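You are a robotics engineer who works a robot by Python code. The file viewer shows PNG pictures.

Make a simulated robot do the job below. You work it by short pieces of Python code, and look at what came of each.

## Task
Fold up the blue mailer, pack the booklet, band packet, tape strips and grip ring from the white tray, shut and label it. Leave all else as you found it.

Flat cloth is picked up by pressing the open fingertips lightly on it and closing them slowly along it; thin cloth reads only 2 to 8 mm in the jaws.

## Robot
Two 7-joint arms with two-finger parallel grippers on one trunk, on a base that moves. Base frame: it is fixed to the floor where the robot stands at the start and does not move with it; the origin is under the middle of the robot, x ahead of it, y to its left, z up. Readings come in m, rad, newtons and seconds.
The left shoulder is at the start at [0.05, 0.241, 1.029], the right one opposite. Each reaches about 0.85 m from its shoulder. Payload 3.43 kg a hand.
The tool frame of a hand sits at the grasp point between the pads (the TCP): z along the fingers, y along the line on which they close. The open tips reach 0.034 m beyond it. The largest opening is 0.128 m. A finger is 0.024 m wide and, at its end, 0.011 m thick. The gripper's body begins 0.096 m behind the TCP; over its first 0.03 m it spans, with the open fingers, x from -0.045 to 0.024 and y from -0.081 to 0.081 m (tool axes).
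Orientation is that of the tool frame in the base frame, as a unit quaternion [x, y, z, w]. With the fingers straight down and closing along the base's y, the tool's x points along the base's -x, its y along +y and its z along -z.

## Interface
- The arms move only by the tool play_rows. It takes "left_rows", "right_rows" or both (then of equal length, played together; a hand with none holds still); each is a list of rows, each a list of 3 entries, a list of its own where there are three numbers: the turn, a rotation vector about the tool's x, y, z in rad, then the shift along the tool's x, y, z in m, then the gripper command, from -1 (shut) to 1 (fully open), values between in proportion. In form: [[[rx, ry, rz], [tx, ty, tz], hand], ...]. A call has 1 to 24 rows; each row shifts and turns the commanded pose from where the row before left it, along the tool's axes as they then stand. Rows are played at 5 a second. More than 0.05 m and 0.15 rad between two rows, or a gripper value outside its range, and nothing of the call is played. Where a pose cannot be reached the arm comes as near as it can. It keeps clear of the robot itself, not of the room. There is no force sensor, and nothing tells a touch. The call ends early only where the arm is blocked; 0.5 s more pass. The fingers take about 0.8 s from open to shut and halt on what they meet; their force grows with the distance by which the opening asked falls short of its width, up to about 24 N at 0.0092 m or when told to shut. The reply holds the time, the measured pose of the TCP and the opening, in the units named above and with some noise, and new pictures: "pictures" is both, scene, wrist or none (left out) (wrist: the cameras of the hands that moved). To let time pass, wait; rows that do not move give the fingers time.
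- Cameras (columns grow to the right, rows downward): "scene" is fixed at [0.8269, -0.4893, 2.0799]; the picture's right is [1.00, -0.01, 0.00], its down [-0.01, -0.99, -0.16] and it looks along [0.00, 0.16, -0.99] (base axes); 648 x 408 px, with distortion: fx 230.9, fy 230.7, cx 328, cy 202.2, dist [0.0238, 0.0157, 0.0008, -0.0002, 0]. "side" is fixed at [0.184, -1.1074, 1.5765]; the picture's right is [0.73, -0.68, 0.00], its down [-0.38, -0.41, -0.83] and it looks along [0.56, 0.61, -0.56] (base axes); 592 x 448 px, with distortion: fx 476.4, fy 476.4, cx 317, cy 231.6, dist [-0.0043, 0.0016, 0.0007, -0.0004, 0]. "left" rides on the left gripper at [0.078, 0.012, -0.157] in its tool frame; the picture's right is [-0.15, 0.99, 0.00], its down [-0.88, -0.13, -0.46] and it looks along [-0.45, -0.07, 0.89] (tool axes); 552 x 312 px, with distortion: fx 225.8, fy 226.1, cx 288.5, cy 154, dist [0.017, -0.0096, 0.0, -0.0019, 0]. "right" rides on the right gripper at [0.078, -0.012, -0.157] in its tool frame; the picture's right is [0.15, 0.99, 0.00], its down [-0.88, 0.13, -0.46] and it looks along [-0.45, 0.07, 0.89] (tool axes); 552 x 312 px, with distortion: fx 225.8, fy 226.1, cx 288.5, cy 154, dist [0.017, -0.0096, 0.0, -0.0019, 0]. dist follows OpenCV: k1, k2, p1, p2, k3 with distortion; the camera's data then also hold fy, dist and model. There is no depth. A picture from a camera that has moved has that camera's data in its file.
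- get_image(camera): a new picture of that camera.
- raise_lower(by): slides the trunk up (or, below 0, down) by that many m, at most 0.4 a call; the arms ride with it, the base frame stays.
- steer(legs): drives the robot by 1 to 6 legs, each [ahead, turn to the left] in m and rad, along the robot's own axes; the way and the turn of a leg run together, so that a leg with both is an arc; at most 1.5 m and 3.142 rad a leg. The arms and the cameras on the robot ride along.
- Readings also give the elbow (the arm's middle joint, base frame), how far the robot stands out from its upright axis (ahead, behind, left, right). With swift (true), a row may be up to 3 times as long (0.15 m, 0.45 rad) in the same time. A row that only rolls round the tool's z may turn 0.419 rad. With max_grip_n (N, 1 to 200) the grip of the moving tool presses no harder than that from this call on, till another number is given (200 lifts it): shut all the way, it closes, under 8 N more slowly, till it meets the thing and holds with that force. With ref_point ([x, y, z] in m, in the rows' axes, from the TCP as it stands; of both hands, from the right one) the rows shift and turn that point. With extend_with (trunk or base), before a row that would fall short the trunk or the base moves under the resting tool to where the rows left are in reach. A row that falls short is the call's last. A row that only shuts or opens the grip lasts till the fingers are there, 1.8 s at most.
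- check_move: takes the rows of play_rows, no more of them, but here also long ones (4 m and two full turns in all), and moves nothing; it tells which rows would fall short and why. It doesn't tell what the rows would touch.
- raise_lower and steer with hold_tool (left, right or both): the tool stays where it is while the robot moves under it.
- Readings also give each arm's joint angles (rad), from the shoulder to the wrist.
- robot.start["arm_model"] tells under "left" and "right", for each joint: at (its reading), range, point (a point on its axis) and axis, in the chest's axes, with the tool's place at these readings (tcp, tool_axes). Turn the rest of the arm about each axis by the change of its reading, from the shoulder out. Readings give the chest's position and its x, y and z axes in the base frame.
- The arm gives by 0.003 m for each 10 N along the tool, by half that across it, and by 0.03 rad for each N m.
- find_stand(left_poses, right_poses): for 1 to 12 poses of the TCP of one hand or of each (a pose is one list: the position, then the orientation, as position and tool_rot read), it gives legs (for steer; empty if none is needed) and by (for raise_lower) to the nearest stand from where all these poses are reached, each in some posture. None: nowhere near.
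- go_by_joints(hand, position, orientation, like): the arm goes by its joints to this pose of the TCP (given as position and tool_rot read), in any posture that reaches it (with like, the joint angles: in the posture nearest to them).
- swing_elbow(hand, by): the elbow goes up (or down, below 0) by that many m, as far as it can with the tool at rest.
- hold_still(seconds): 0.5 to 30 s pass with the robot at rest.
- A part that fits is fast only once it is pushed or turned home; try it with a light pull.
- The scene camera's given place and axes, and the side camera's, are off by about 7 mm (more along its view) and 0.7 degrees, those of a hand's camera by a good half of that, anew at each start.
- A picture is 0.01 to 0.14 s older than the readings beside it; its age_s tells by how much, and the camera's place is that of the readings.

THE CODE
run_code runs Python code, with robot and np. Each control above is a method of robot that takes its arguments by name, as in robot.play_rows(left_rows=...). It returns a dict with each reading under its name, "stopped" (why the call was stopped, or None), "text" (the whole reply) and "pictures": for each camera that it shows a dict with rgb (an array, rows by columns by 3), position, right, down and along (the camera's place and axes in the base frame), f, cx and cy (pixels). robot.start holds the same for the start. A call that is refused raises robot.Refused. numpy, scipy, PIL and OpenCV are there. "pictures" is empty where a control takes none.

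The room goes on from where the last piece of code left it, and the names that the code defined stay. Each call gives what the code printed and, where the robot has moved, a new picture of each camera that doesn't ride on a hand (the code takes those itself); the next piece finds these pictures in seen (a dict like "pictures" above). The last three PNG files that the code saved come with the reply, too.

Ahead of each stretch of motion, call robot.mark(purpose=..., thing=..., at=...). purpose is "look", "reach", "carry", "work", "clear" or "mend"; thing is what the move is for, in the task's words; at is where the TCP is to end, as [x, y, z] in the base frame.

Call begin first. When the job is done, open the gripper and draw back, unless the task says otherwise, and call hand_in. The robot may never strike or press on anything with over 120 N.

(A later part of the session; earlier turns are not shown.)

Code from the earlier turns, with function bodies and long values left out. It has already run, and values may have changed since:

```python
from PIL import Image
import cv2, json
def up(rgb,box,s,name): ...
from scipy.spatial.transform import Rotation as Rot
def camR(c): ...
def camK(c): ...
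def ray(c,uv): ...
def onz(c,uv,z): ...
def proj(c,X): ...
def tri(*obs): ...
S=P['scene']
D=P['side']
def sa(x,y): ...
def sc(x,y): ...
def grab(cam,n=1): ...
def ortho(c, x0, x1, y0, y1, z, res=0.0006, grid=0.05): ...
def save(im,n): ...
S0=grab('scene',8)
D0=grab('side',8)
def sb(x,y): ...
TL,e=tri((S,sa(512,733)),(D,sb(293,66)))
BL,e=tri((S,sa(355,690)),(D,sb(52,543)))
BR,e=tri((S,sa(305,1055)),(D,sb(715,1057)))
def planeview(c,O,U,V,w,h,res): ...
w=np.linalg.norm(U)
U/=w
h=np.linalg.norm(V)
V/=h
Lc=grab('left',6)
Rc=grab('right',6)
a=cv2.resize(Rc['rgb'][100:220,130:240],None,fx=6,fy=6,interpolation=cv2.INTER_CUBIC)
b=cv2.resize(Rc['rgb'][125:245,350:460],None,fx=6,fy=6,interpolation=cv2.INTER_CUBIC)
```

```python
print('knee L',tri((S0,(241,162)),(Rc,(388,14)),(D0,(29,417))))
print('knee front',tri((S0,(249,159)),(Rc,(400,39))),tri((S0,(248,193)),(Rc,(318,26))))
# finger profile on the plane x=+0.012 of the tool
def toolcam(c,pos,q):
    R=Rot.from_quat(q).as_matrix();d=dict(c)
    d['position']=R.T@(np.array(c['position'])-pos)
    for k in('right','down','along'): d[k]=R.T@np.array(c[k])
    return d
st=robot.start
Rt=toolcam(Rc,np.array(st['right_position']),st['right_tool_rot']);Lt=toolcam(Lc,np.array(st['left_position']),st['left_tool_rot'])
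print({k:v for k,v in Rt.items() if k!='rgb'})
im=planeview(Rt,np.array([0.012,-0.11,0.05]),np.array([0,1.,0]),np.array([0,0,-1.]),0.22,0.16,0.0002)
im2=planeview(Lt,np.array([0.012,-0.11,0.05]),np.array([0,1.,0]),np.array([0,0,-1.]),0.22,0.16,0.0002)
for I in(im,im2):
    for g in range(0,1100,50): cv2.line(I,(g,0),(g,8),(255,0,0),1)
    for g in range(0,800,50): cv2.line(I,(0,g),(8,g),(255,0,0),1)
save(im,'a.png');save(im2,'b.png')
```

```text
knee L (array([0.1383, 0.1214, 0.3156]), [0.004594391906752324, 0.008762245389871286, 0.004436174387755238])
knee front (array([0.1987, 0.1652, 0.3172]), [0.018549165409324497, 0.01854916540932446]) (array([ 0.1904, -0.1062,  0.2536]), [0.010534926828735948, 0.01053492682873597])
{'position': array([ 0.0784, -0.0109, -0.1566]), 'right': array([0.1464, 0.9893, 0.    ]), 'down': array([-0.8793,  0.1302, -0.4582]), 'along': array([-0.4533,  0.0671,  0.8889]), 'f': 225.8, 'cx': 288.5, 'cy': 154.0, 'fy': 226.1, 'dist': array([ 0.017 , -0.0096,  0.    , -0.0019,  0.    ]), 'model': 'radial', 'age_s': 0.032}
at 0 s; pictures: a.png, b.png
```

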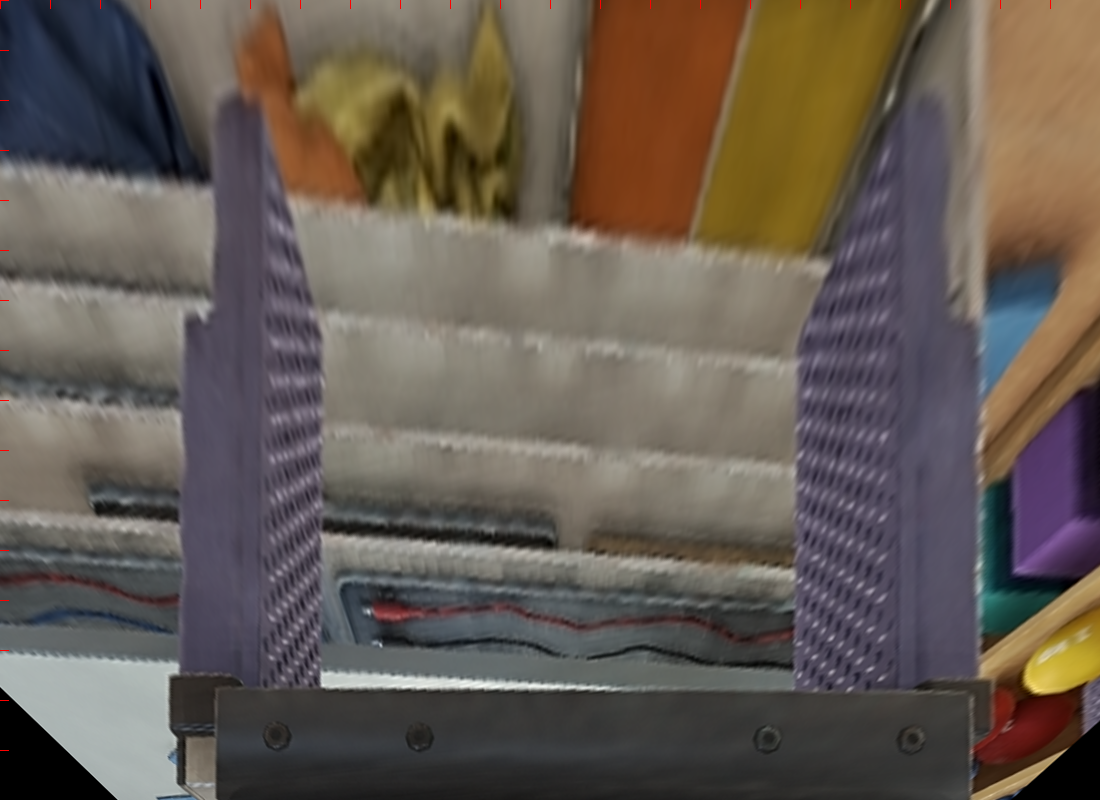

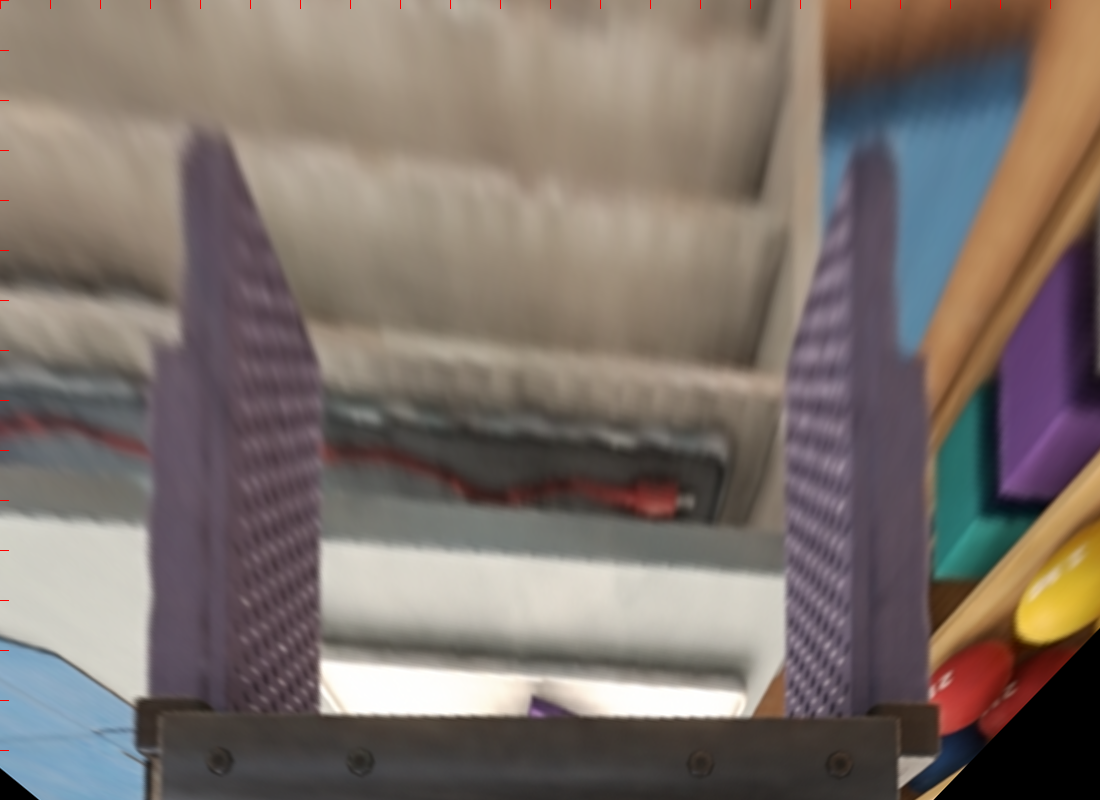

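```python
from scipy.optimize import least_squares
AM=robot.start['arm_model']
def rv(v): return Rot.from_rotvec(v).as_matrix()
def rodr(a,t):
    K=np.array([[0,-a[2],a[1]],[a[2],0,-a[0]],[-a[1],a[0],0]]);return np.eye(3)+np.sin(t)*K+(1-np.cos(t))*K@K
ARM={}
for h in('left','right'):
    m=AM[h];ARM[h]=dict(at=np.array(m['at']),rng=np.array(m['range']),pt=np.array(m['point']),ax=np.array([np.array(a)/np.linalg.norm(a) for a in m['axis']]),tcp=np.array(m['tcp']),R=Rot.from_matrix(np.array(m['tool_axes']).T).as_matrix())
def fk(h,q,full=False):
    m=ARM[h];R=np.eye(3);t=np.zeros(3);pts=[];axs=[]
    for i in range(7):
        pts.append(R@m['pt'][i]+t);axs.append(R@m['ax'][i])
        Ri=rodr(m['ax'][i],q[i]-m['at'][i]);t=R@(m['pt'][i]-Ri@m['pt'][i])+t;R=R@Ri
    p=R@m['tcp']+t;Rt=R@m['R']
    return (p,Rt,np.array(pts),np.array(axs)) if full else (p,Rt)
def Rz(a): return rodr(np.array([0,0,1.]),a)
def Rx(a): return rodr(np.array([1.,0,0]),a)
def Ry(a): return rodr(np.array([0,1.,0]),a)
def ik(h,p,R,chest,q0,iters=60):
    cp,cR=chest;p=cR.T@(p-cp);R=cR.T@R;m=ARM[h];q=np.array(q0,float);lo,hi=m['rng'].T;mid=(lo+hi)/2;sp=(hi-lo)/2
    for it in range(iters):
        pp,RR,pts,axs=fk(h,q,True)
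        e=np.r_[p-pp,0.3*Rot.from_matrix(R@RR.T).as_rotvec()]
        J=np.vstack([np.cross(axs,pp-pts).T,0.3*axs.T])
        Ji=J.T@np.linalg.inv(J@J.T+1e-4*np.eye(6))
        g=-0.15*((q-mid)/sp)**5 if it<iters-12 else np.zeros(7)
        dq=Ji@e+(np.eye(7)-Ji@J)@g
        s=np.abs(dq).max();q=np.clip(q+dq*min(1,0.3/max(s,1e-9)),lo,hi)
    pp,RR,pts,axs=fk(h,q,True)
    return q,np.linalg.norm(p-pp),np.linalg.norm(Rot.from_matrix(R@RR.T).as_rotvec()),np.min(np.minimum(q-lo,hi-q)),cp+pts@cR.T
DOWN=np.array([[-1,0,0],[0,1,0],[0,0,-1.]])
def Rtool(z,x):
    z=np.array(z,float);z/=np.linalg.norm(z);x=np.array(x,float);x=x-z*(x@z);x/=np.linalg.norm(x);return np.array([x,np.cross(z,x),z]).T
d2r=np.pi/180
tests=[('left',(0.78,-0.40,0.885),DOWN),('left',(0.76,-0.12,0.885),DOWN),('right',(0.79,-0.70,0.885),DOWN),('right',(0.62,-0.46,0.885),DOWN),('right',(0.62,-0.46,0.885),Rz(90*d2r)@DOWN),('right',(0.62,-0.46,0.885),Rz(-90*d2r)@DOWN),
('left',(0.89,-0.21,0.885),DOWN),('left',(1.0,-0.21,0.885),Ry(-0.4)@DOWN),('right',(0.70,-0.45,0.92),Ry(-0.9)@DOWN),('left',(0.88,-0.3,1.0),Rx(-1.2)@DOWN),('right',(0.85,-0.41,1.13),Ry(-1.0)@DOWN),('left',(0.98,0.2,0.885),Rz(.4)@Ry(-0.5)@DOWN)]
for bx,zz in[(0.22,1.2),(0.27,1.2),(0.27,1.13)]:
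    print(bx,zz)
    ch=(np.array([bx,-0.40,zz]),Rz(0.03))
    for h,p,R in tests:
        q,ep,er,mg,pts=ik(h,np.array(p),R,ch,ARM[h]['at']);print('  ',h,p,np.round(q,2),'%.3f %.3f mg %.2f'%(ep,er,mg),np.round(pts[3],2))
```

```text
0.22 1.2
   left (0.78, -0.4, 0.885) [ 1.46 -0.07 -1.67  0.81 -1.59  1.43 -2.29] 0.000 0.000 mg 0.33 [ 0.57 -0.19  1.16]
   left (0.76, -0.12, 0.885) [ 1.46  0.7  -1.65  1.33 -1.62  1.41 -2.53] 0.000 0.000 mg 0.47 [0.51 0.03 1.17]
   right (0.79, -0.7, 0.885) [ 1.45  0.75 -1.64  1.22 -1.6   1.41 -2.63] 0.000 0.000 mg 0.37 [ 0.52 -0.83  1.17]
   right (0.62, -0.46, 0.885) [ 1.52  0.46 -1.77  1.87 -1.68  1.37 -1.68] 0.000 0.000 mg 0.63 [ 0.57 -0.75  1.18]
   right (0.62, -0.46, 0.885) [ 1.65  0.42 -1.91  1.87 -1.6   1.25 -3.  ] 0.000 0.243 mg 0.00 [ 0.57 -0.74  1.22]
   right (0.62, -0.46, 0.885) [ 1.53  0.45 -1.78  1.87 -1.68  1.37 -0.11] 0.000 0.000 mg 0.64 [ 0.57 -0.75  1.18]
   left (0.89, -0.21, 0.885) [ 1.44 -0.1  -1.51  0.03 -1.65  1.43 -3.  ] 0.022 0.039 mg 0.00 [ 0.57 -0.2   1.16]
   left (1.0, -0.21, 0.885) [ 1.39 -0.09 -1.5   0.03 -1.72  1.   -3.  ] 0.050 0.020 mg 0.00 [ 0.57 -0.2   1.15]
   right (0.7, -0.45, 0.92) [ 1.68  0.27 -2.16  2.12 -2.63  1.48 -0.96] 0.000 0.000 mg 0.24 [ 0.58 -0.7   1.22]
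   left (0.88, -0.3, 1.0) [ 1.38  0.1  -0.75  0.03 -1.2   1.61 -3.  ] 0.020 0.338 mg 0.00 [ 0.57 -0.13  1.15]
   right (0.85, -0.41, 1.13) [ 1.96  0.26 -1.86  1.65 -2.24  1.26 -1.53] 0.000 0.000 mg 0.63 [ 0.56 -0.69  1.31]
   left (0.98, 0.2, 0.885) [ 1.35  0.5  -1.56  0.13 -1.47  0.78 -3.  ] 0.073 0.184 mg 0.00 [ 0.53 -0.02  1.14]
0.27 1.2
   left (0.78, -0.4, 0.885) [ 1.49  0.06 -1.71  1.16 -1.59  1.41 -2.07] 0.000 0.000 mg 0.46 [ 0.62 -0.15  1.17]
   left (0.76, -0.12, 0.885) [ 1.45  0.83 -1.64  1.59 -1.66  1.41 -2.4 ] 0.000 0.000 mg 0.60 [0.53 0.06 1.17]
   right (0.79, -0.7, 0.885) [ 1.44  0.89 -1.63  1.5  -1.64  1.4  -2.49] 0.000 0.000 mg 0.51 [ 0.54 -0.86  1.17]
   right (0.62, -0.46, 0.885) [ 1.52  0.47 -1.79  2.04 -1.72  1.38 -1.52] 0.000 0.000 mg 0.47 [ 0.62 -0.75  1.18]
   right (0.62, -0.46, 0.885) [ 1.66  0.43 -1.94  2.04 -1.65  1.24 -3.  ] 0.000 0.072 mg 0.00 [ 0.62 -0.74  1.22]
   right (0.62, -0.46, 0.885) [ 1.53  0.47 -1.8   2.04 -1.72  1.37  0.05] 0.000 0.000 mg 0.47 [ 0.62 -0.75  1.18]
   left (0.89, -0.21, 0.885) [ 1.45  0.23 -1.62  0.72 -1.59  1.43 -2.68] 0.000 0.000 mg 0.32 [ 0.62 -0.1   1.16]
   left (1.0, -0.21, 0.885) [ 1.41  0.08 -1.6   0.4  -1.72  1.03 -2.8 ] 0.000 0.000 mg 0.20 [ 0.62 -0.14  1.15]
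   right (0.7, -0.45, 0.92) [ 1.76  0.15 -2.25  2.25 -2.57  1.57 -0.74] 0.000 0.000 mg 0.26 [ 0.63 -0.66  1.24]
   left (0.88, -0.3, 1.0) [ 1.08  0.32 -0.62  0.73 -1.26  1.51 -3.  ] 0.000 0.018 mg 0.00 [ 0.58 -0.06  1.07]
   right (0.85, -0.41, 1.13) [ 2.02  0.28 -1.87  1.84 -2.22  1.35 -1.4 ] 0.000 0.000 mg 0.65 [ 0.6  -0.7   1.33]
   left (0.98, 0.2, 0.885) [ 1.32  0.63 -1.47  0.33 -1.63  0.88 -2.86] 0.054 0.199 mg 0.14 [0.56 0.02 1.14]
0.27 1.13
   left (0.78, -0.4, 0.885) [ 1.64  0.07 -1.7   1.2  -1.46  1.47 -2.06] 0.000 0.000 mg 0.47 [ 0.62 -0.15  1.15]
   left (0.76, -0.12, 0.885) [ 1.61  0.85 -1.66  1.62 -1.55  1.51 -2.4 ] 0.000 0.000 mg 0.49 [0.53 0.07 1.14]
   right (0.79, -0.7, 0.885) [ 1.61  0.91 -1.65  1.54 -1.55  1.52 -2.49] 0.000 0.000 mg 0.49 [ 0.54 -0.87  1.14]
   right (0.62, -0.46, 0.885) [ 1.72  0.48 -1.75  2.08 -1.51  1.41 -1.53] 0.000 0.000 mg 0.43 [ 0.61 -0.76  1.17]
   right (0.62, -0.46, 0.885) [ 1.66  0.49 -1.69  2.08 -1.54  1.46 -3.  ] 0.000 0.095 mg 0.00 [ 0.61 -0.76  1.15]
   right (0.62, -0.46, 0.885) [ 1.74  0.48 -1.77  2.08 -1.5   1.39  0.04] 0.000 0.000 mg 0.43 [ 0.61 -0.76  1.17]
   left (0.89, -0.21, 0.885) [ 1.58  0.26 -1.64  0.78 -1.52  1.53 -2.66] 0.000 0.000 mg 0.35 [ 0.62 -0.09  1.13]
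   left (1.0, -0.21, 0.885) [ 1.53  0.15 -1.61  0.54 -1.71  1.15 -2.74] 0.000 0.000 mg 0.26 [ 0.62 -0.12  1.12]
   right (0.7, -0.45, 0.92) [ 1.95  0.21 -2.12  2.34 -2.37  1.54 -0.82] 0.000 0.000 mg 0.17 [ 0.62 -0.68  1.23]
   left (0.88, -0.3, 1.0) [ 1.18  0.38 -0.69  0.83 -1.17  1.5  -2.87] 0.000 0.000 mg 0.13 [ 0.59 -0.05  1.03]
   right (0.85, -0.41, 1.13) [ 2.13  0.29 -1.79  1.77 -2.06  1.37 -1.54] 0.000 0.000 mg 0.64 [ 0.59 -0.7   1.29]
   left (0.98, 0.2, 0.885) [ 1.46  0.64 -1.47  0.33 -1.67  1.   -2.88] 0.041 0.180 mg 0.12 [0.57 0.02 1.1 ]
at 0 s; pictures: none, as the robot has not moved
```

```python
def drive_end(legs,p=(0,0,0)):
    x,y,t=p
    for a,d in legs:
        if abs(d)<1e-6: x+=a*np.cos(t);y+=a*np.sin(t)
        else: r=a/d;x+=r*(np.sin(t+d)-np.sin(t));y+=-r*(np.cos(t+d)-np.cos(t));t+=d
    return np.array([x,y,t])
f=lambda v:[[0.06,-v[0]],[v[1],0],[0.2,v[0]+0.04]]
sol=least_squares(lambda v:drive_end(f(v))[:2]-[0.27,-0.40],[1.3,0.25]).x
legs=[[float(a),float(b)] for a,b in f(sol)];print(legs,drive_end(legs))
robot.mark(purpose='reach',thing='blue mailer',at=[0.73,-0.24,1.11])
r=robot.raise_lower(by=0.13);print(r['text'])
r=robot.steer(legs=legs);print(r['text'])
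LAST=r
Lc=grab('left',4);Rc=grab('right',4)
up(Lc['rgb'],(0,0,552,312),2,'a.png');up(Rc['rgb'],(0,0,552,312),2,'b.png')
```

```text
[[0.06, -1.288844173959827], [0.2684901546897706, 0.0], [0.2, 1.3288441739598271]] [ 0.27 -0.4   0.04]
time: 2.2
left_position: [0.4653, 0.1421, 1.111]
left_tool_rot: [0.0, 1.0, 0.0, 0.0]
left_opening: 0.1278
left_joint angles: [1.751, 0.503, -1.218, 1.538, -1.412, 2.009, -2.044]
left_elbow: [0.324, 0.3736, 1.2163]
right_position: [0.3245, -0.1851, 1.1669]
right_tool_rot: [0.0, 1.0, -0.001, -0.001]
right_opening: 0.128
right_joint angles: [2.011, 0.775, -1.225, 1.97, -0.974, 2.007, -1.752]
right_elbow: [0.2582, -0.4463, 1.2646]
trunk travel left (down, up): [-0.33, 0.071]
robot x, y, heading: [-0.0014, -0.0008, -0.0]
stands out: [0.512, 0.28, 0.445, 0.511]
chest position: [0.0004, 0.0001, 1.1599]
chest axes: [[1.0, 0.0, -0.0002], [0.0, 1.0, 0.0], [0.0002, 0.0, 1.0]]
time: 10.7
left_position: [0.7277, -0.2483, 1.1121]
left_tool_rot: [-0.012, 1.0, 0.0, 0.001]
left_opening: 0.1278
left_joint angles: [1.752, 0.503, -1.218, 1.536, -1.412, 2.011, -2.044]
left_elbow: [0.5802, -0.022, 1.2178]
right_position: [0.5949, -0.5793, 1.1668]
right_tool_rot: [-0.013, 1.0, 0.0, -0.001]
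right_opening: 0.128
right_joint angles: [2.011, 0.775, -1.222, 1.97, -0.974, 2.009, -1.751]
right_elbow: [0.5369, -0.8405, 1.2662]
trunk travel left (down, up): [-0.331, 0.07]
robot x, y, heading: [0.2697, -0.4052, 0.027]
stands out: [0.511, 0.28, 0.444, 0.512]
chest position: [0.2673, -0.4019, 1.1602]
chest axes: [[0.9997, 0.0245, 0.0002], [-0.0245, 0.9997, 0.0002], [-0.0002, -0.0002, 1.0]]
at 11 s; pictures: scene, side, a.png, b.png
```

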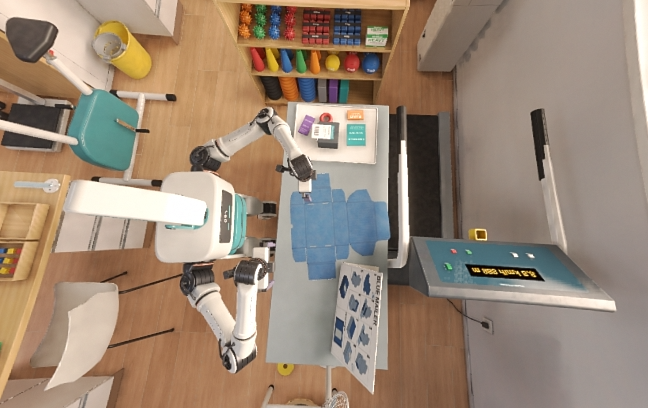

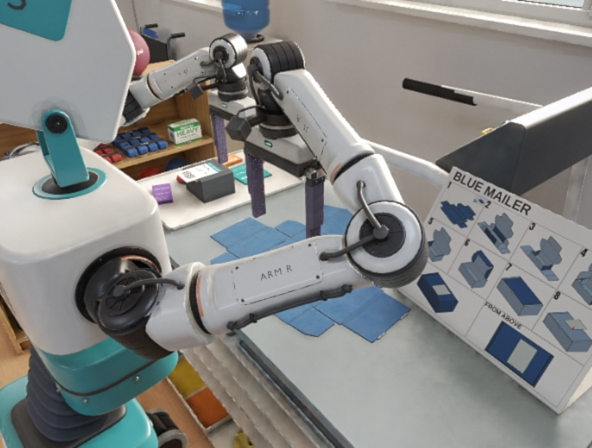

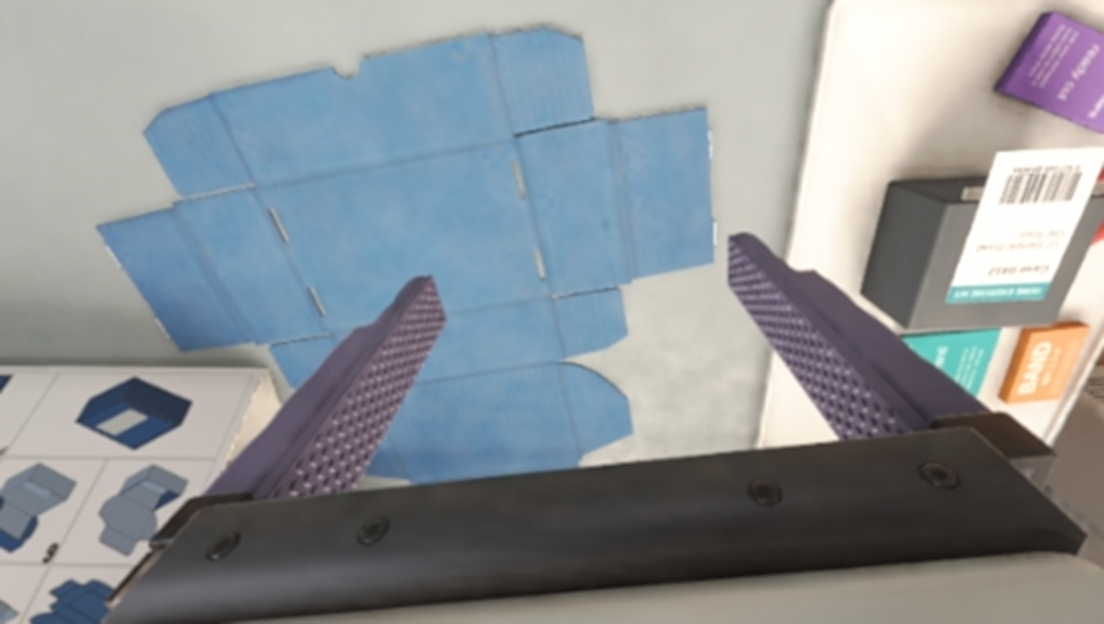

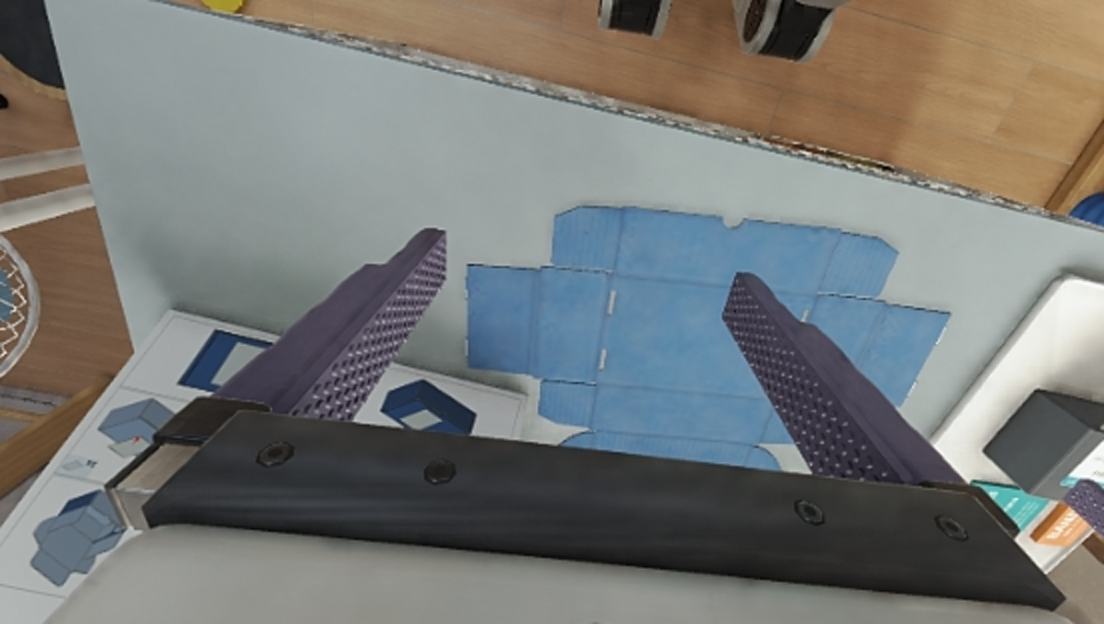

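```python
def grab(cam,n=1):
    rs=[robot.get_image(camera=cam) for _ in range(n)]
    fr=[r['pictures'][cam] for r in rs]
    c=dict(fr[-1]);c['rgb']=np.clip(np.mean([f['rgb'].astype(float) for f in fr],0),0,255).astype(np.uint8)
    for k in('position','right','down','along'): c[k]=np.mean([f[k] for f in fr],0)
    c['name']=cam;c['rs']=[{k:v for k,v in r.items() if k not in('pictures','text')} for r in rs]
    return c
L1=grab('left',8);R1=grab('right',8)
print(L1['rs'][0].keys())
for r in L1['rs']: print(r.get('time'),r.get('left_position'),r.get('left_tool_rot'),r.get('left_opening'))
save(ortho(L1,0.58,1.08,-0.72,-0.08,0.851,res=0.0005),'a.png');save(ortho(R1,0.58,1.08,-0.72,-0.08,0.851,res=0.0005),'b.png')
```

```text
dict_keys(['stopped', 'taken'])
None None None None
None None None None
None None None None
None None None None
None None None None
None None None None
None None None None
None None None None
at 11 s; pictures: a.png, b.png
```

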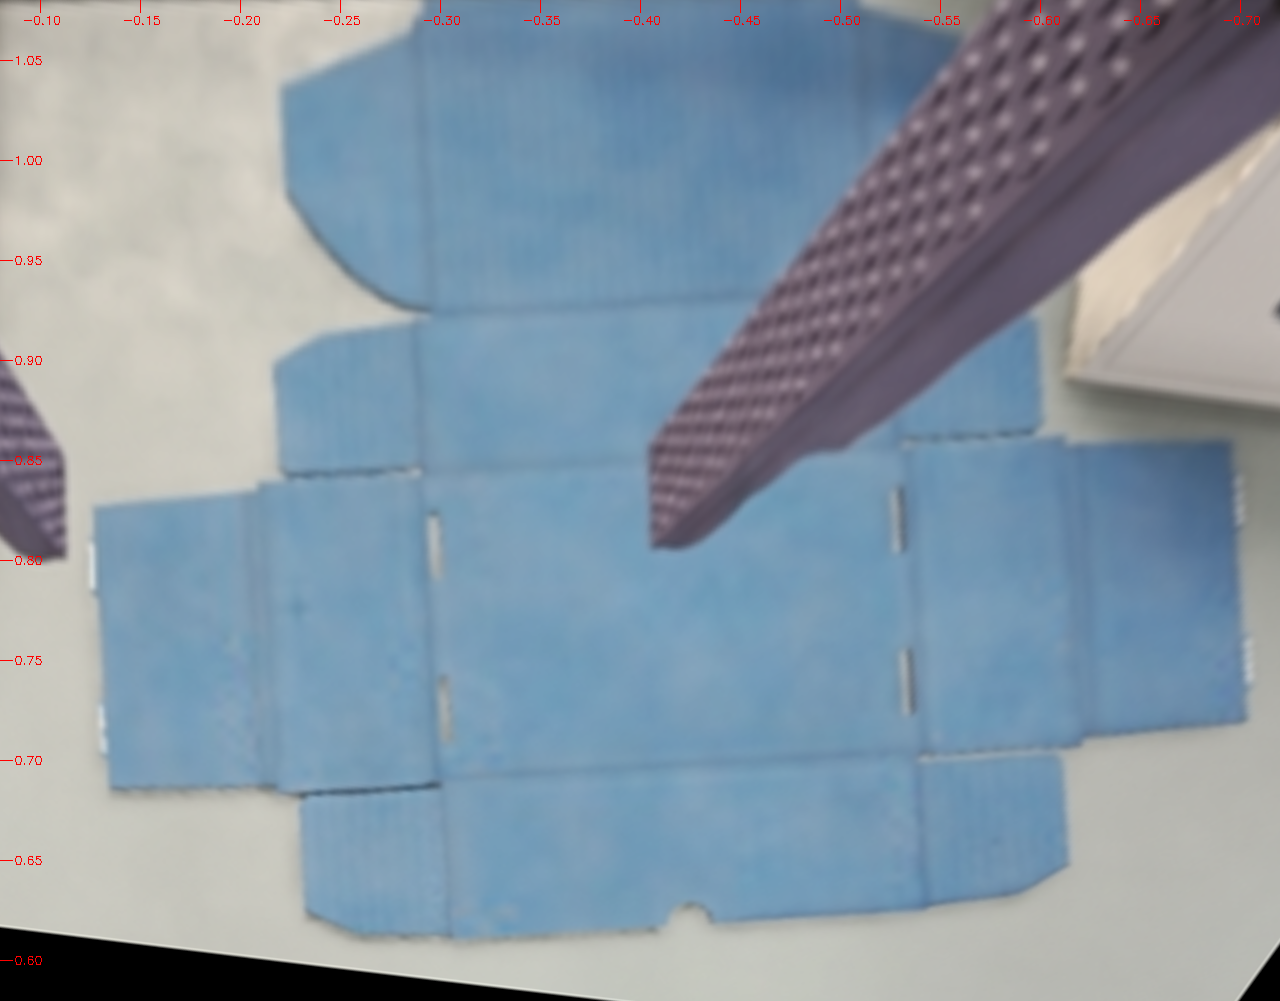

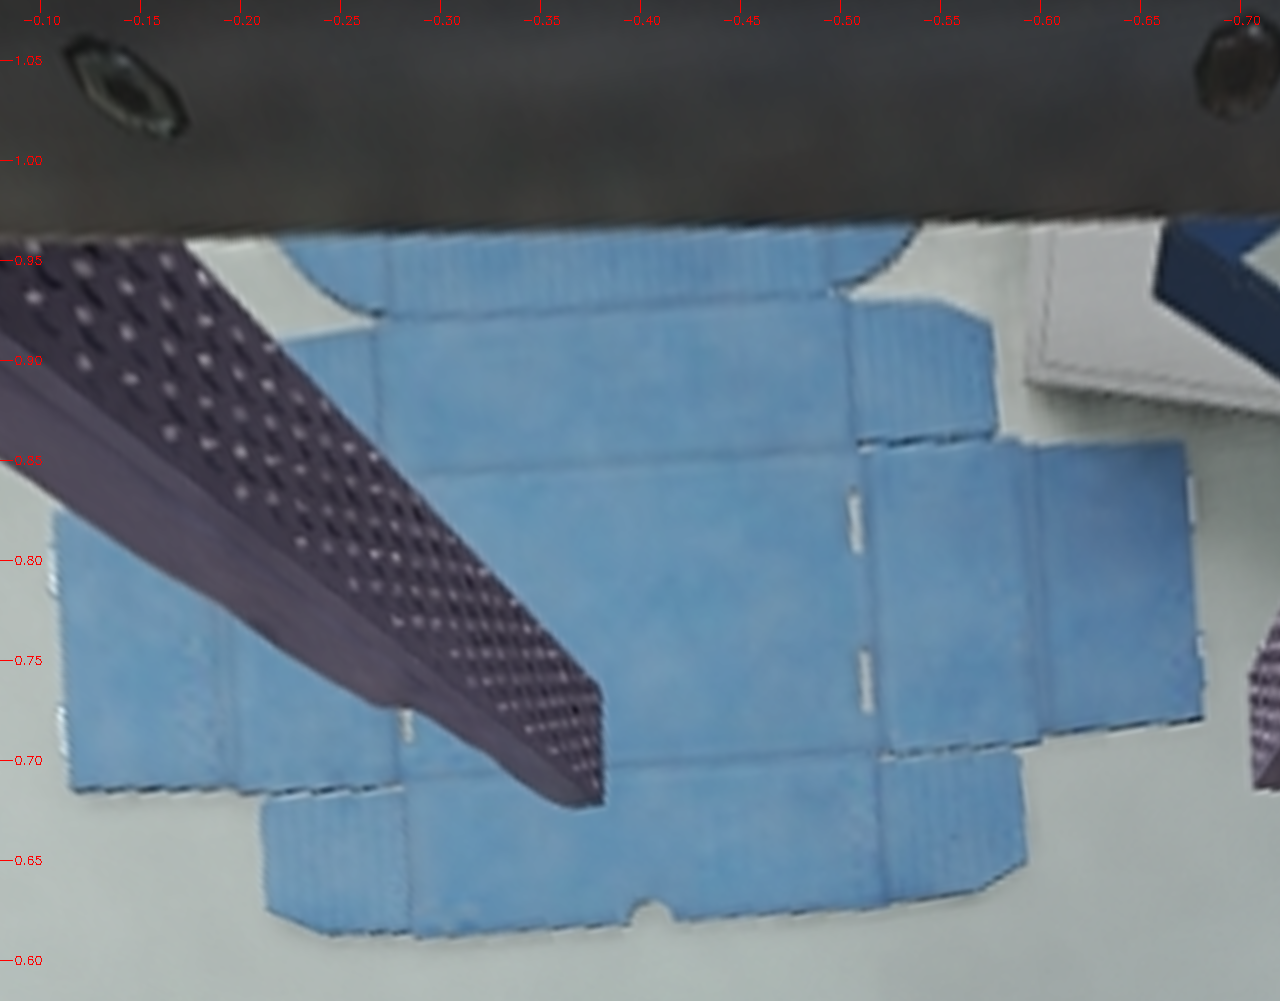

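```python
D1=grab('side',6);S1=grab('scene',6)
print([robot.get_image(camera='left')['pictures']['left']['position'] for _ in range(4)])
pR=np.array(LAST['right_position']);RR=Rot.from_quat(LAST['right_tool_rot']).as_matrix()
def boxpts(x0,x1,y0,y1,z0,z1): return np.array([[x,y,z] for x in(x0,x1) for y in(y0,y1) for z in(z0,z1)])
BE=[(0,1),(0,2),(0,4),(1,3),(1,5),(2,3),(2,6),(3,7),(4,5),(4,6),(5,7),(6,7)]
def handboxes(op):
    B=[]
    for s in(1,-1):
        B.append((-.012,.012,s*op/2,s*(op/2+.0105),-.012,.034));B.append((-.012,.012,s*op/2,s*(op/2+.017),-.096,-.012))
    B.append((-.045,.024,-.081,.081,-.14,-.096));B.append((-.042,.042,-.042,.042,-.28,-.14));B.append((.04,.10,-.03,.03,-.185,-.145))
    return B
def overlay(c,segs,box,s,col=(255,0,0),im=None):
    x0,y0,x1,y1=box
    if im is None: im=cv2.resize(np.ascontiguousarray(c['rgb'][y0:y1,x0:x1]),None,fx=s,fy=s,interpolation=cv2.INTER_CUBIC)
    for a,b in segs:
        pts=np.linspace(a,b,8);Q=(pts-c['position'])@camR(c).T
        ok=(Q[:,2]>0.02)&((Q[:,0]**2+Q[:,1]**2)<3*Q[:,2]**2)
        uv=(proj(c,pts)-[x0,y0]+.5)*s-.5
        for i in range(7):
            if ok[i] and ok[i+1]: cv2.line(im,tuple(np.round(uv[i]*8).astype(int)),tuple(np.round(uv[i+1]*8).astype(int)),col,1,cv2.LINE_AA,3)
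    return im
def handsegs(p,R,op):
    out=[]
    for b in handboxes(op):
        W=p+boxpts(*b)@R.T;out+=[(W[i],W[j]) for i,j in BE]
    return out
save(overlay(D1,handsegs(pR,RR,.128),(190,20,370,250),5),'a.png')
def zoomgrid(c,box,s,step=10):
    x0,y0,x1,y1=box;im=cv2.resize(np.ascontiguousarray(c['rgb'][y0:y1,x0:x1]),None,fx=s,fy=s,interpolation=cv2.INTER_CUBIC);return im
save(np.vstack([np.hstack([zoomgrid(c,b,10) for b in bs]) for c,bs in((L1,[(180,128,240,178),(350,108,410,158)]),(R1,[(175,105,235,155),(350,125,410,175)]))]),'b.png')
```

```text
[array([ 0.6493, -0.2402,  1.2679]), array([ 0.6493, -0.2402,  1.2679]), array([ 0.6493, -0.2402,  1.2679]), array([ 0.6493, -0.2402,  1.2679])]
at 11 s; pictures: a.png, b.png
```

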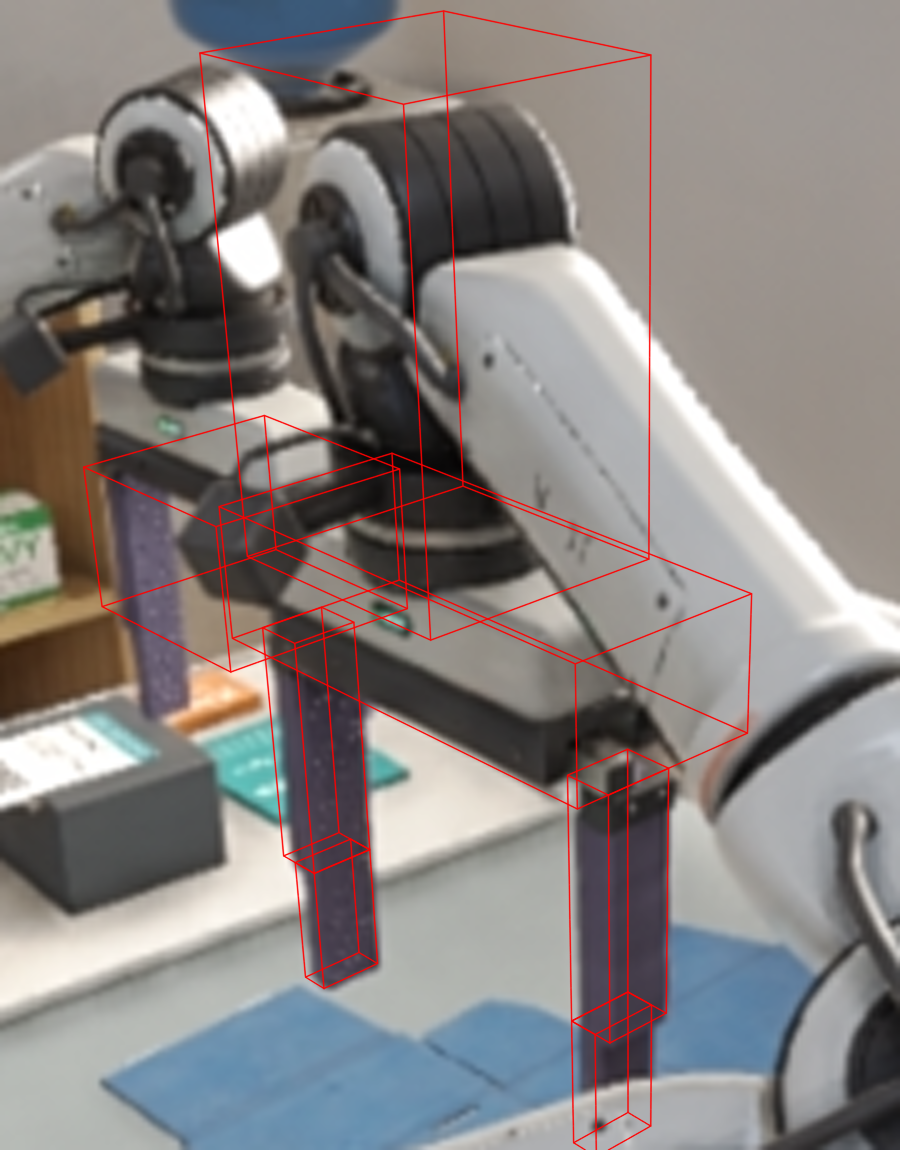

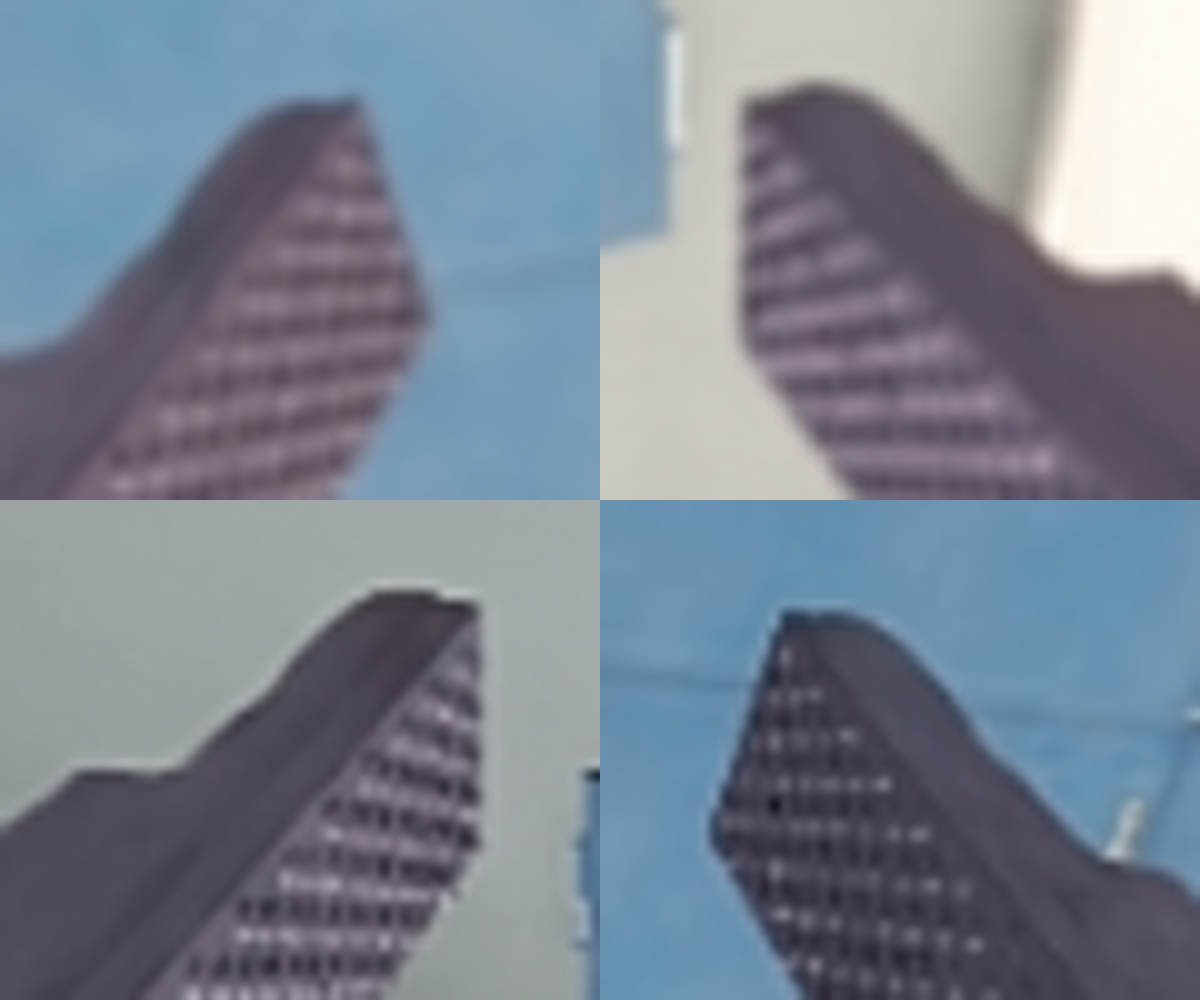

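```python
NOM={'left':dict(position=np.array([.078,.012,-.157])),'right':dict(position=np.array([.078,-.012,-.157]))}
def corr(c,x):
    # x: shift and turn in the camera's own axes
    R=camR(c);R2=rv(x[3:]).T@R;d=dict(c);d['position']=np.array(c['position'])+R.T@x[:3];d['right'],d['down'],d['along']=R2;return d
def o2px(c,px,x1,y1,z,res): return proj(c,[x1-px[1]*res,y1-px[0]*res,z])[0]
T={ 'slotLF':((434,545),None,(401,653),(411,647)),'slotLN':((445,708),None,(408,786),(419,778)),'slotRF':((897,519),(855,520),(775,630),(784,625)),'slotRN':((907,682),(867,681),(783,762),(790,757)),
'iLF':((94,507),(53,513),(128,625),(132,613)),'iLN':((110,790),(73,792),(141,853),(146,838)),'iRF':((1230,441),(1184,442),(1047,566),(1056,563)),'iRN':((1247,720),(1203,718),(1060,794),(1069,791)),
'notch':((690,904),(652,901),(606,941),(612,935)),'eFL':((306,914),(267,910),(296,947),None),'eFR':((1068,865),(1027,863),(916,909),(919,908)),'lidL':((428,316),(385,319),(398,468),(405,457)),'eBR':((1036,322),(990,323),(891,468),(898,463)),
'dustL':((281,89),None,(277,287),(285,275)),'eBL':((273,367),None,(272,511),(280,498))}
OBS=[] # (cam, pointname, uv, sigma)
for k,(l,r_,d,s) in T.items():
    if l: OBS.append((L1,k,o2px(L1,l,1.08,-.08,.851,.0005),.5))
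    if r_: OBS.append((R1,k,o2px(R1,r_,1.08,-.08,.851,.0005),.5))
    if d: OBS.append((D0,k,o2px(D0,d,1.2,-.05,.851,.0006),.6))
    if s: OBS.append((S0,k,o2px(S0,s,1.2,-.05,.851,.0006),.5))
D0['name']='side';S0['name']='scene'
def pose(r,h): return np.array(r[h+'_position']),Rot.from_quat(r[h+'_tool_rot']).as_matrix()
Lt=toolcam(L1,np.array(LAST['left_position']),LAST['left_tool_rot']);Rt=toolcam(R1,np.array(LAST['right_position']),LAST['right_tool_rot'])
print(Lt['position'],Rt['position'],Lt['along'],Rt['along'])
z10=lambda b,p:np.array([b[0]+(p[0]+.5)/10-.5,b[1]+(p[1]+.5)/10-.5])
h2=lambda p:(np.array(p)+.5)/2-.5
FOBS={'left':[z10((180,128),(358,95)),z10((180,128),(431,318)),z10((350,108),(145,97)),z10((350,108),(143,345))]+[h2(p) for p in[(223,546),(373,530),(764,492),(939,475)]],
'right':[z10((175,105),(480,103)),z10((175,105),(481,345)),z10((350,125),(185,110)),z10((350,125),(110,335))]+[h2(p) for p in[(276,454),(439,470),(809,511),(953,527)]]}
CAMS=['left','right','side','scene']
XOBS=[] # known 3D points seen by a camera: (cam, X, uv, sigma)
def bundle(zprior=(0.852,0.02),verbose=True):
    names=sorted({o[1] for o in OBS});init=[]
    for n in names:
        o=[o for o in OBS if o[1]==n][0];init+=list(onz(o[0],o[2],.852)[:2])
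    x0=np.r_[np.zeros(24),.852,.0335,.012,.064,.024,-.105,.028,.05,init]
    def res(x):
        C={n:x[6*i:6*i+6] for i,n in enumerate(CAMS)};z=x[24];tz,fw,op,sx,sz,y1,y2=x[25:32];pts=x[32:].reshape(-1,2);out=[]
        for c,n,uv,s in OBS: out+=list((proj(corr(c,C[c['name']]),[*pts[names.index(n)],z])[0]-uv)/s)
        for c,X,uv,s in XOBS: out+=list((proj(corr(c,C[c['name']]),X)[0]-uv)/s)
        F=[[fw,-op,tz],[-fw,-op,tz],[fw,op,tz],[-fw,op,tz],[sx,-y2,sz],[sx,-y1,sz],[sx,y1,sz],[sx,y2,sz]]
        for h,c in(('left',Lt),('right',Rt)): out+=list(((proj(corr(c,C[h]),F)-np.array(FOBS[h]))/.4).ravel())
        for n in CAMS:
            k=1 if n in('left','right') else 1.8
            out+=list(C[n][:3]/(.003*k))+list(C[n][3:]/(.005*k))
        out+=[(z-zprior[0])/zprior[1],(tz-.0335)/.0005,(fw-.012)/.0005,(op-.064)/.0003,(sx-.024)/.002]
        return np.array(out)
    s=least_squares(res,x0,loss='soft_l1',x_scale=0.001);x=s.x
    CAL={n:x[6*i:6*i+6] for i,n in enumerate(CAMS)};PT={n:np.r_[x[32+2*i:34+2*i],x[24]] for i,n in enumerate(names)}
    if verbose:
        cov=np.linalg.inv(s.jac.T@s.jac)
        print('rms',np.sqrt(np.mean(s.fun**2)),'z',x[24],'+-',np.sqrt(cov[24,24]),x[25:32]);[print(n,CAL[n]) for n in CAMS];print('pt sd',np.sqrt(np.diag(cov))[32:36])
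    return CAL,PT
CAL,PT=bundle()
for k,v in PT.items(): print(k,v)
```

```text
[ 0.0779  0.01   -0.156 ] [ 0.0793 -0.0104 -0.1567] [-0.449  -0.0653  0.8911] [-0.452   0.0668  0.8895]
rms 0.513393777997593 z 0.8598178368826307 +- 0.0017677097377094082 [ 0.0333  0.0114  0.0642  0.0235 -0.1048  0.0286  0.0521]
left [-0.0002 -0.0033  0.0051 -0.0006  0.0001 -0.0055]
right [-0.0052 -0.0011  0.0032 -0.0015 -0.0086 -0.0014]
side [-0.0004  0.0016 -0.0021  0.0036 -0.0016 -0.0029]
scene [-0.0015  0.0001  0.0003  0.001  -0.0085 -0.0097]
pt sd [0.0022 0.0013 0.0017 0.0011]
dustL [ 1.0208 -0.2202  0.8598]
eBL [ 0.8871 -0.2173  0.8598]
eBR [ 0.9118 -0.586   0.8598]
eFL [ 0.6242 -0.2346  0.8598]
eFR [ 0.6487 -0.6026  0.8598]
iLF [ 0.8186 -0.1313  0.8598]
iLN [ 0.6827 -0.1401  0.8598]
iRF [ 0.8541 -0.68    0.8598]
iRN [ 0.7189 -0.6887  0.8598]
lidL [ 0.9124 -0.2919  0.8598]
notch [ 0.6293 -0.4198  0.8598]
slotLF [ 0.8015 -0.2955  0.8598]
slotLN [ 0.7228 -0.301   0.8598]
slotRF [ 0.8155 -0.5189  0.8598]
slotRN [ 0.7368 -0.5242  0.8598]
at 11 s; pictures: none, as the robot has not moved
```

```python
def cc(c): return corr(c,CAL[c['name']])
cen=np.mean([PT[k] for k in('slotLF','slotLN','slotRF','slotRN','iLF','iLN','iRF','iRN')],0)
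dv=(PT['iLF']+PT['iLN'])-(PT['iRF']+PT['iRN']);yaw=np.arctan2(-dv[0],dv[1]);print(cen,yaw/d2r)
BOX=dict(o=cen.copy(),R=Rz(yaw))
def W(*p): return BOX['o']+BOX['R']@np.array(p if len(p)==3 else p[0],float)
def Bx(p): return (np.array(p)-BOX['o'])@BOX['R']
def boxortho(c,u0,u1,v0,v1,w=0,res=.0004,g=.01):
    im=planeview(c,W(u1,v1,w),-BOX['R'][:,1],-BOX['R'][:,0],v1-v0,u1-u0,res)
    for a in np.arange(np.ceil(u0/g)*g,u1,g):
        r=int(round((u1-a)/res));cv2.line(im,(0,r),(8,r),(255,0,0),1)
        if round(a/g)%2==0: cv2.putText(im,'%d'%round(a*1000),(10,r+4),0,.35,(255,0,0),1)
    for a in np.arange(np.ceil(v0/g)*g,v1,g):
        r=int(round((v1-a)/res));cv2.line(im,(r,0),(r,8),(255,0,0),1)
        if round(a/g)%2==0: cv2.putText(im,'%d'%round(a*1000),(r-12,20),0,.35,(255,0,0),1)
    return im
save(boxortho(cc(L1),-.17,.31,-.05,.30),'a.png')
save(boxortho(cc(D0),-.17,.39,-.3,.30,res=.0005),'b.png')
```

```text
[ 0.7689 -0.41    0.8598] 3.7413110359568114
at 11 s; pictures: a.png, b.png
```

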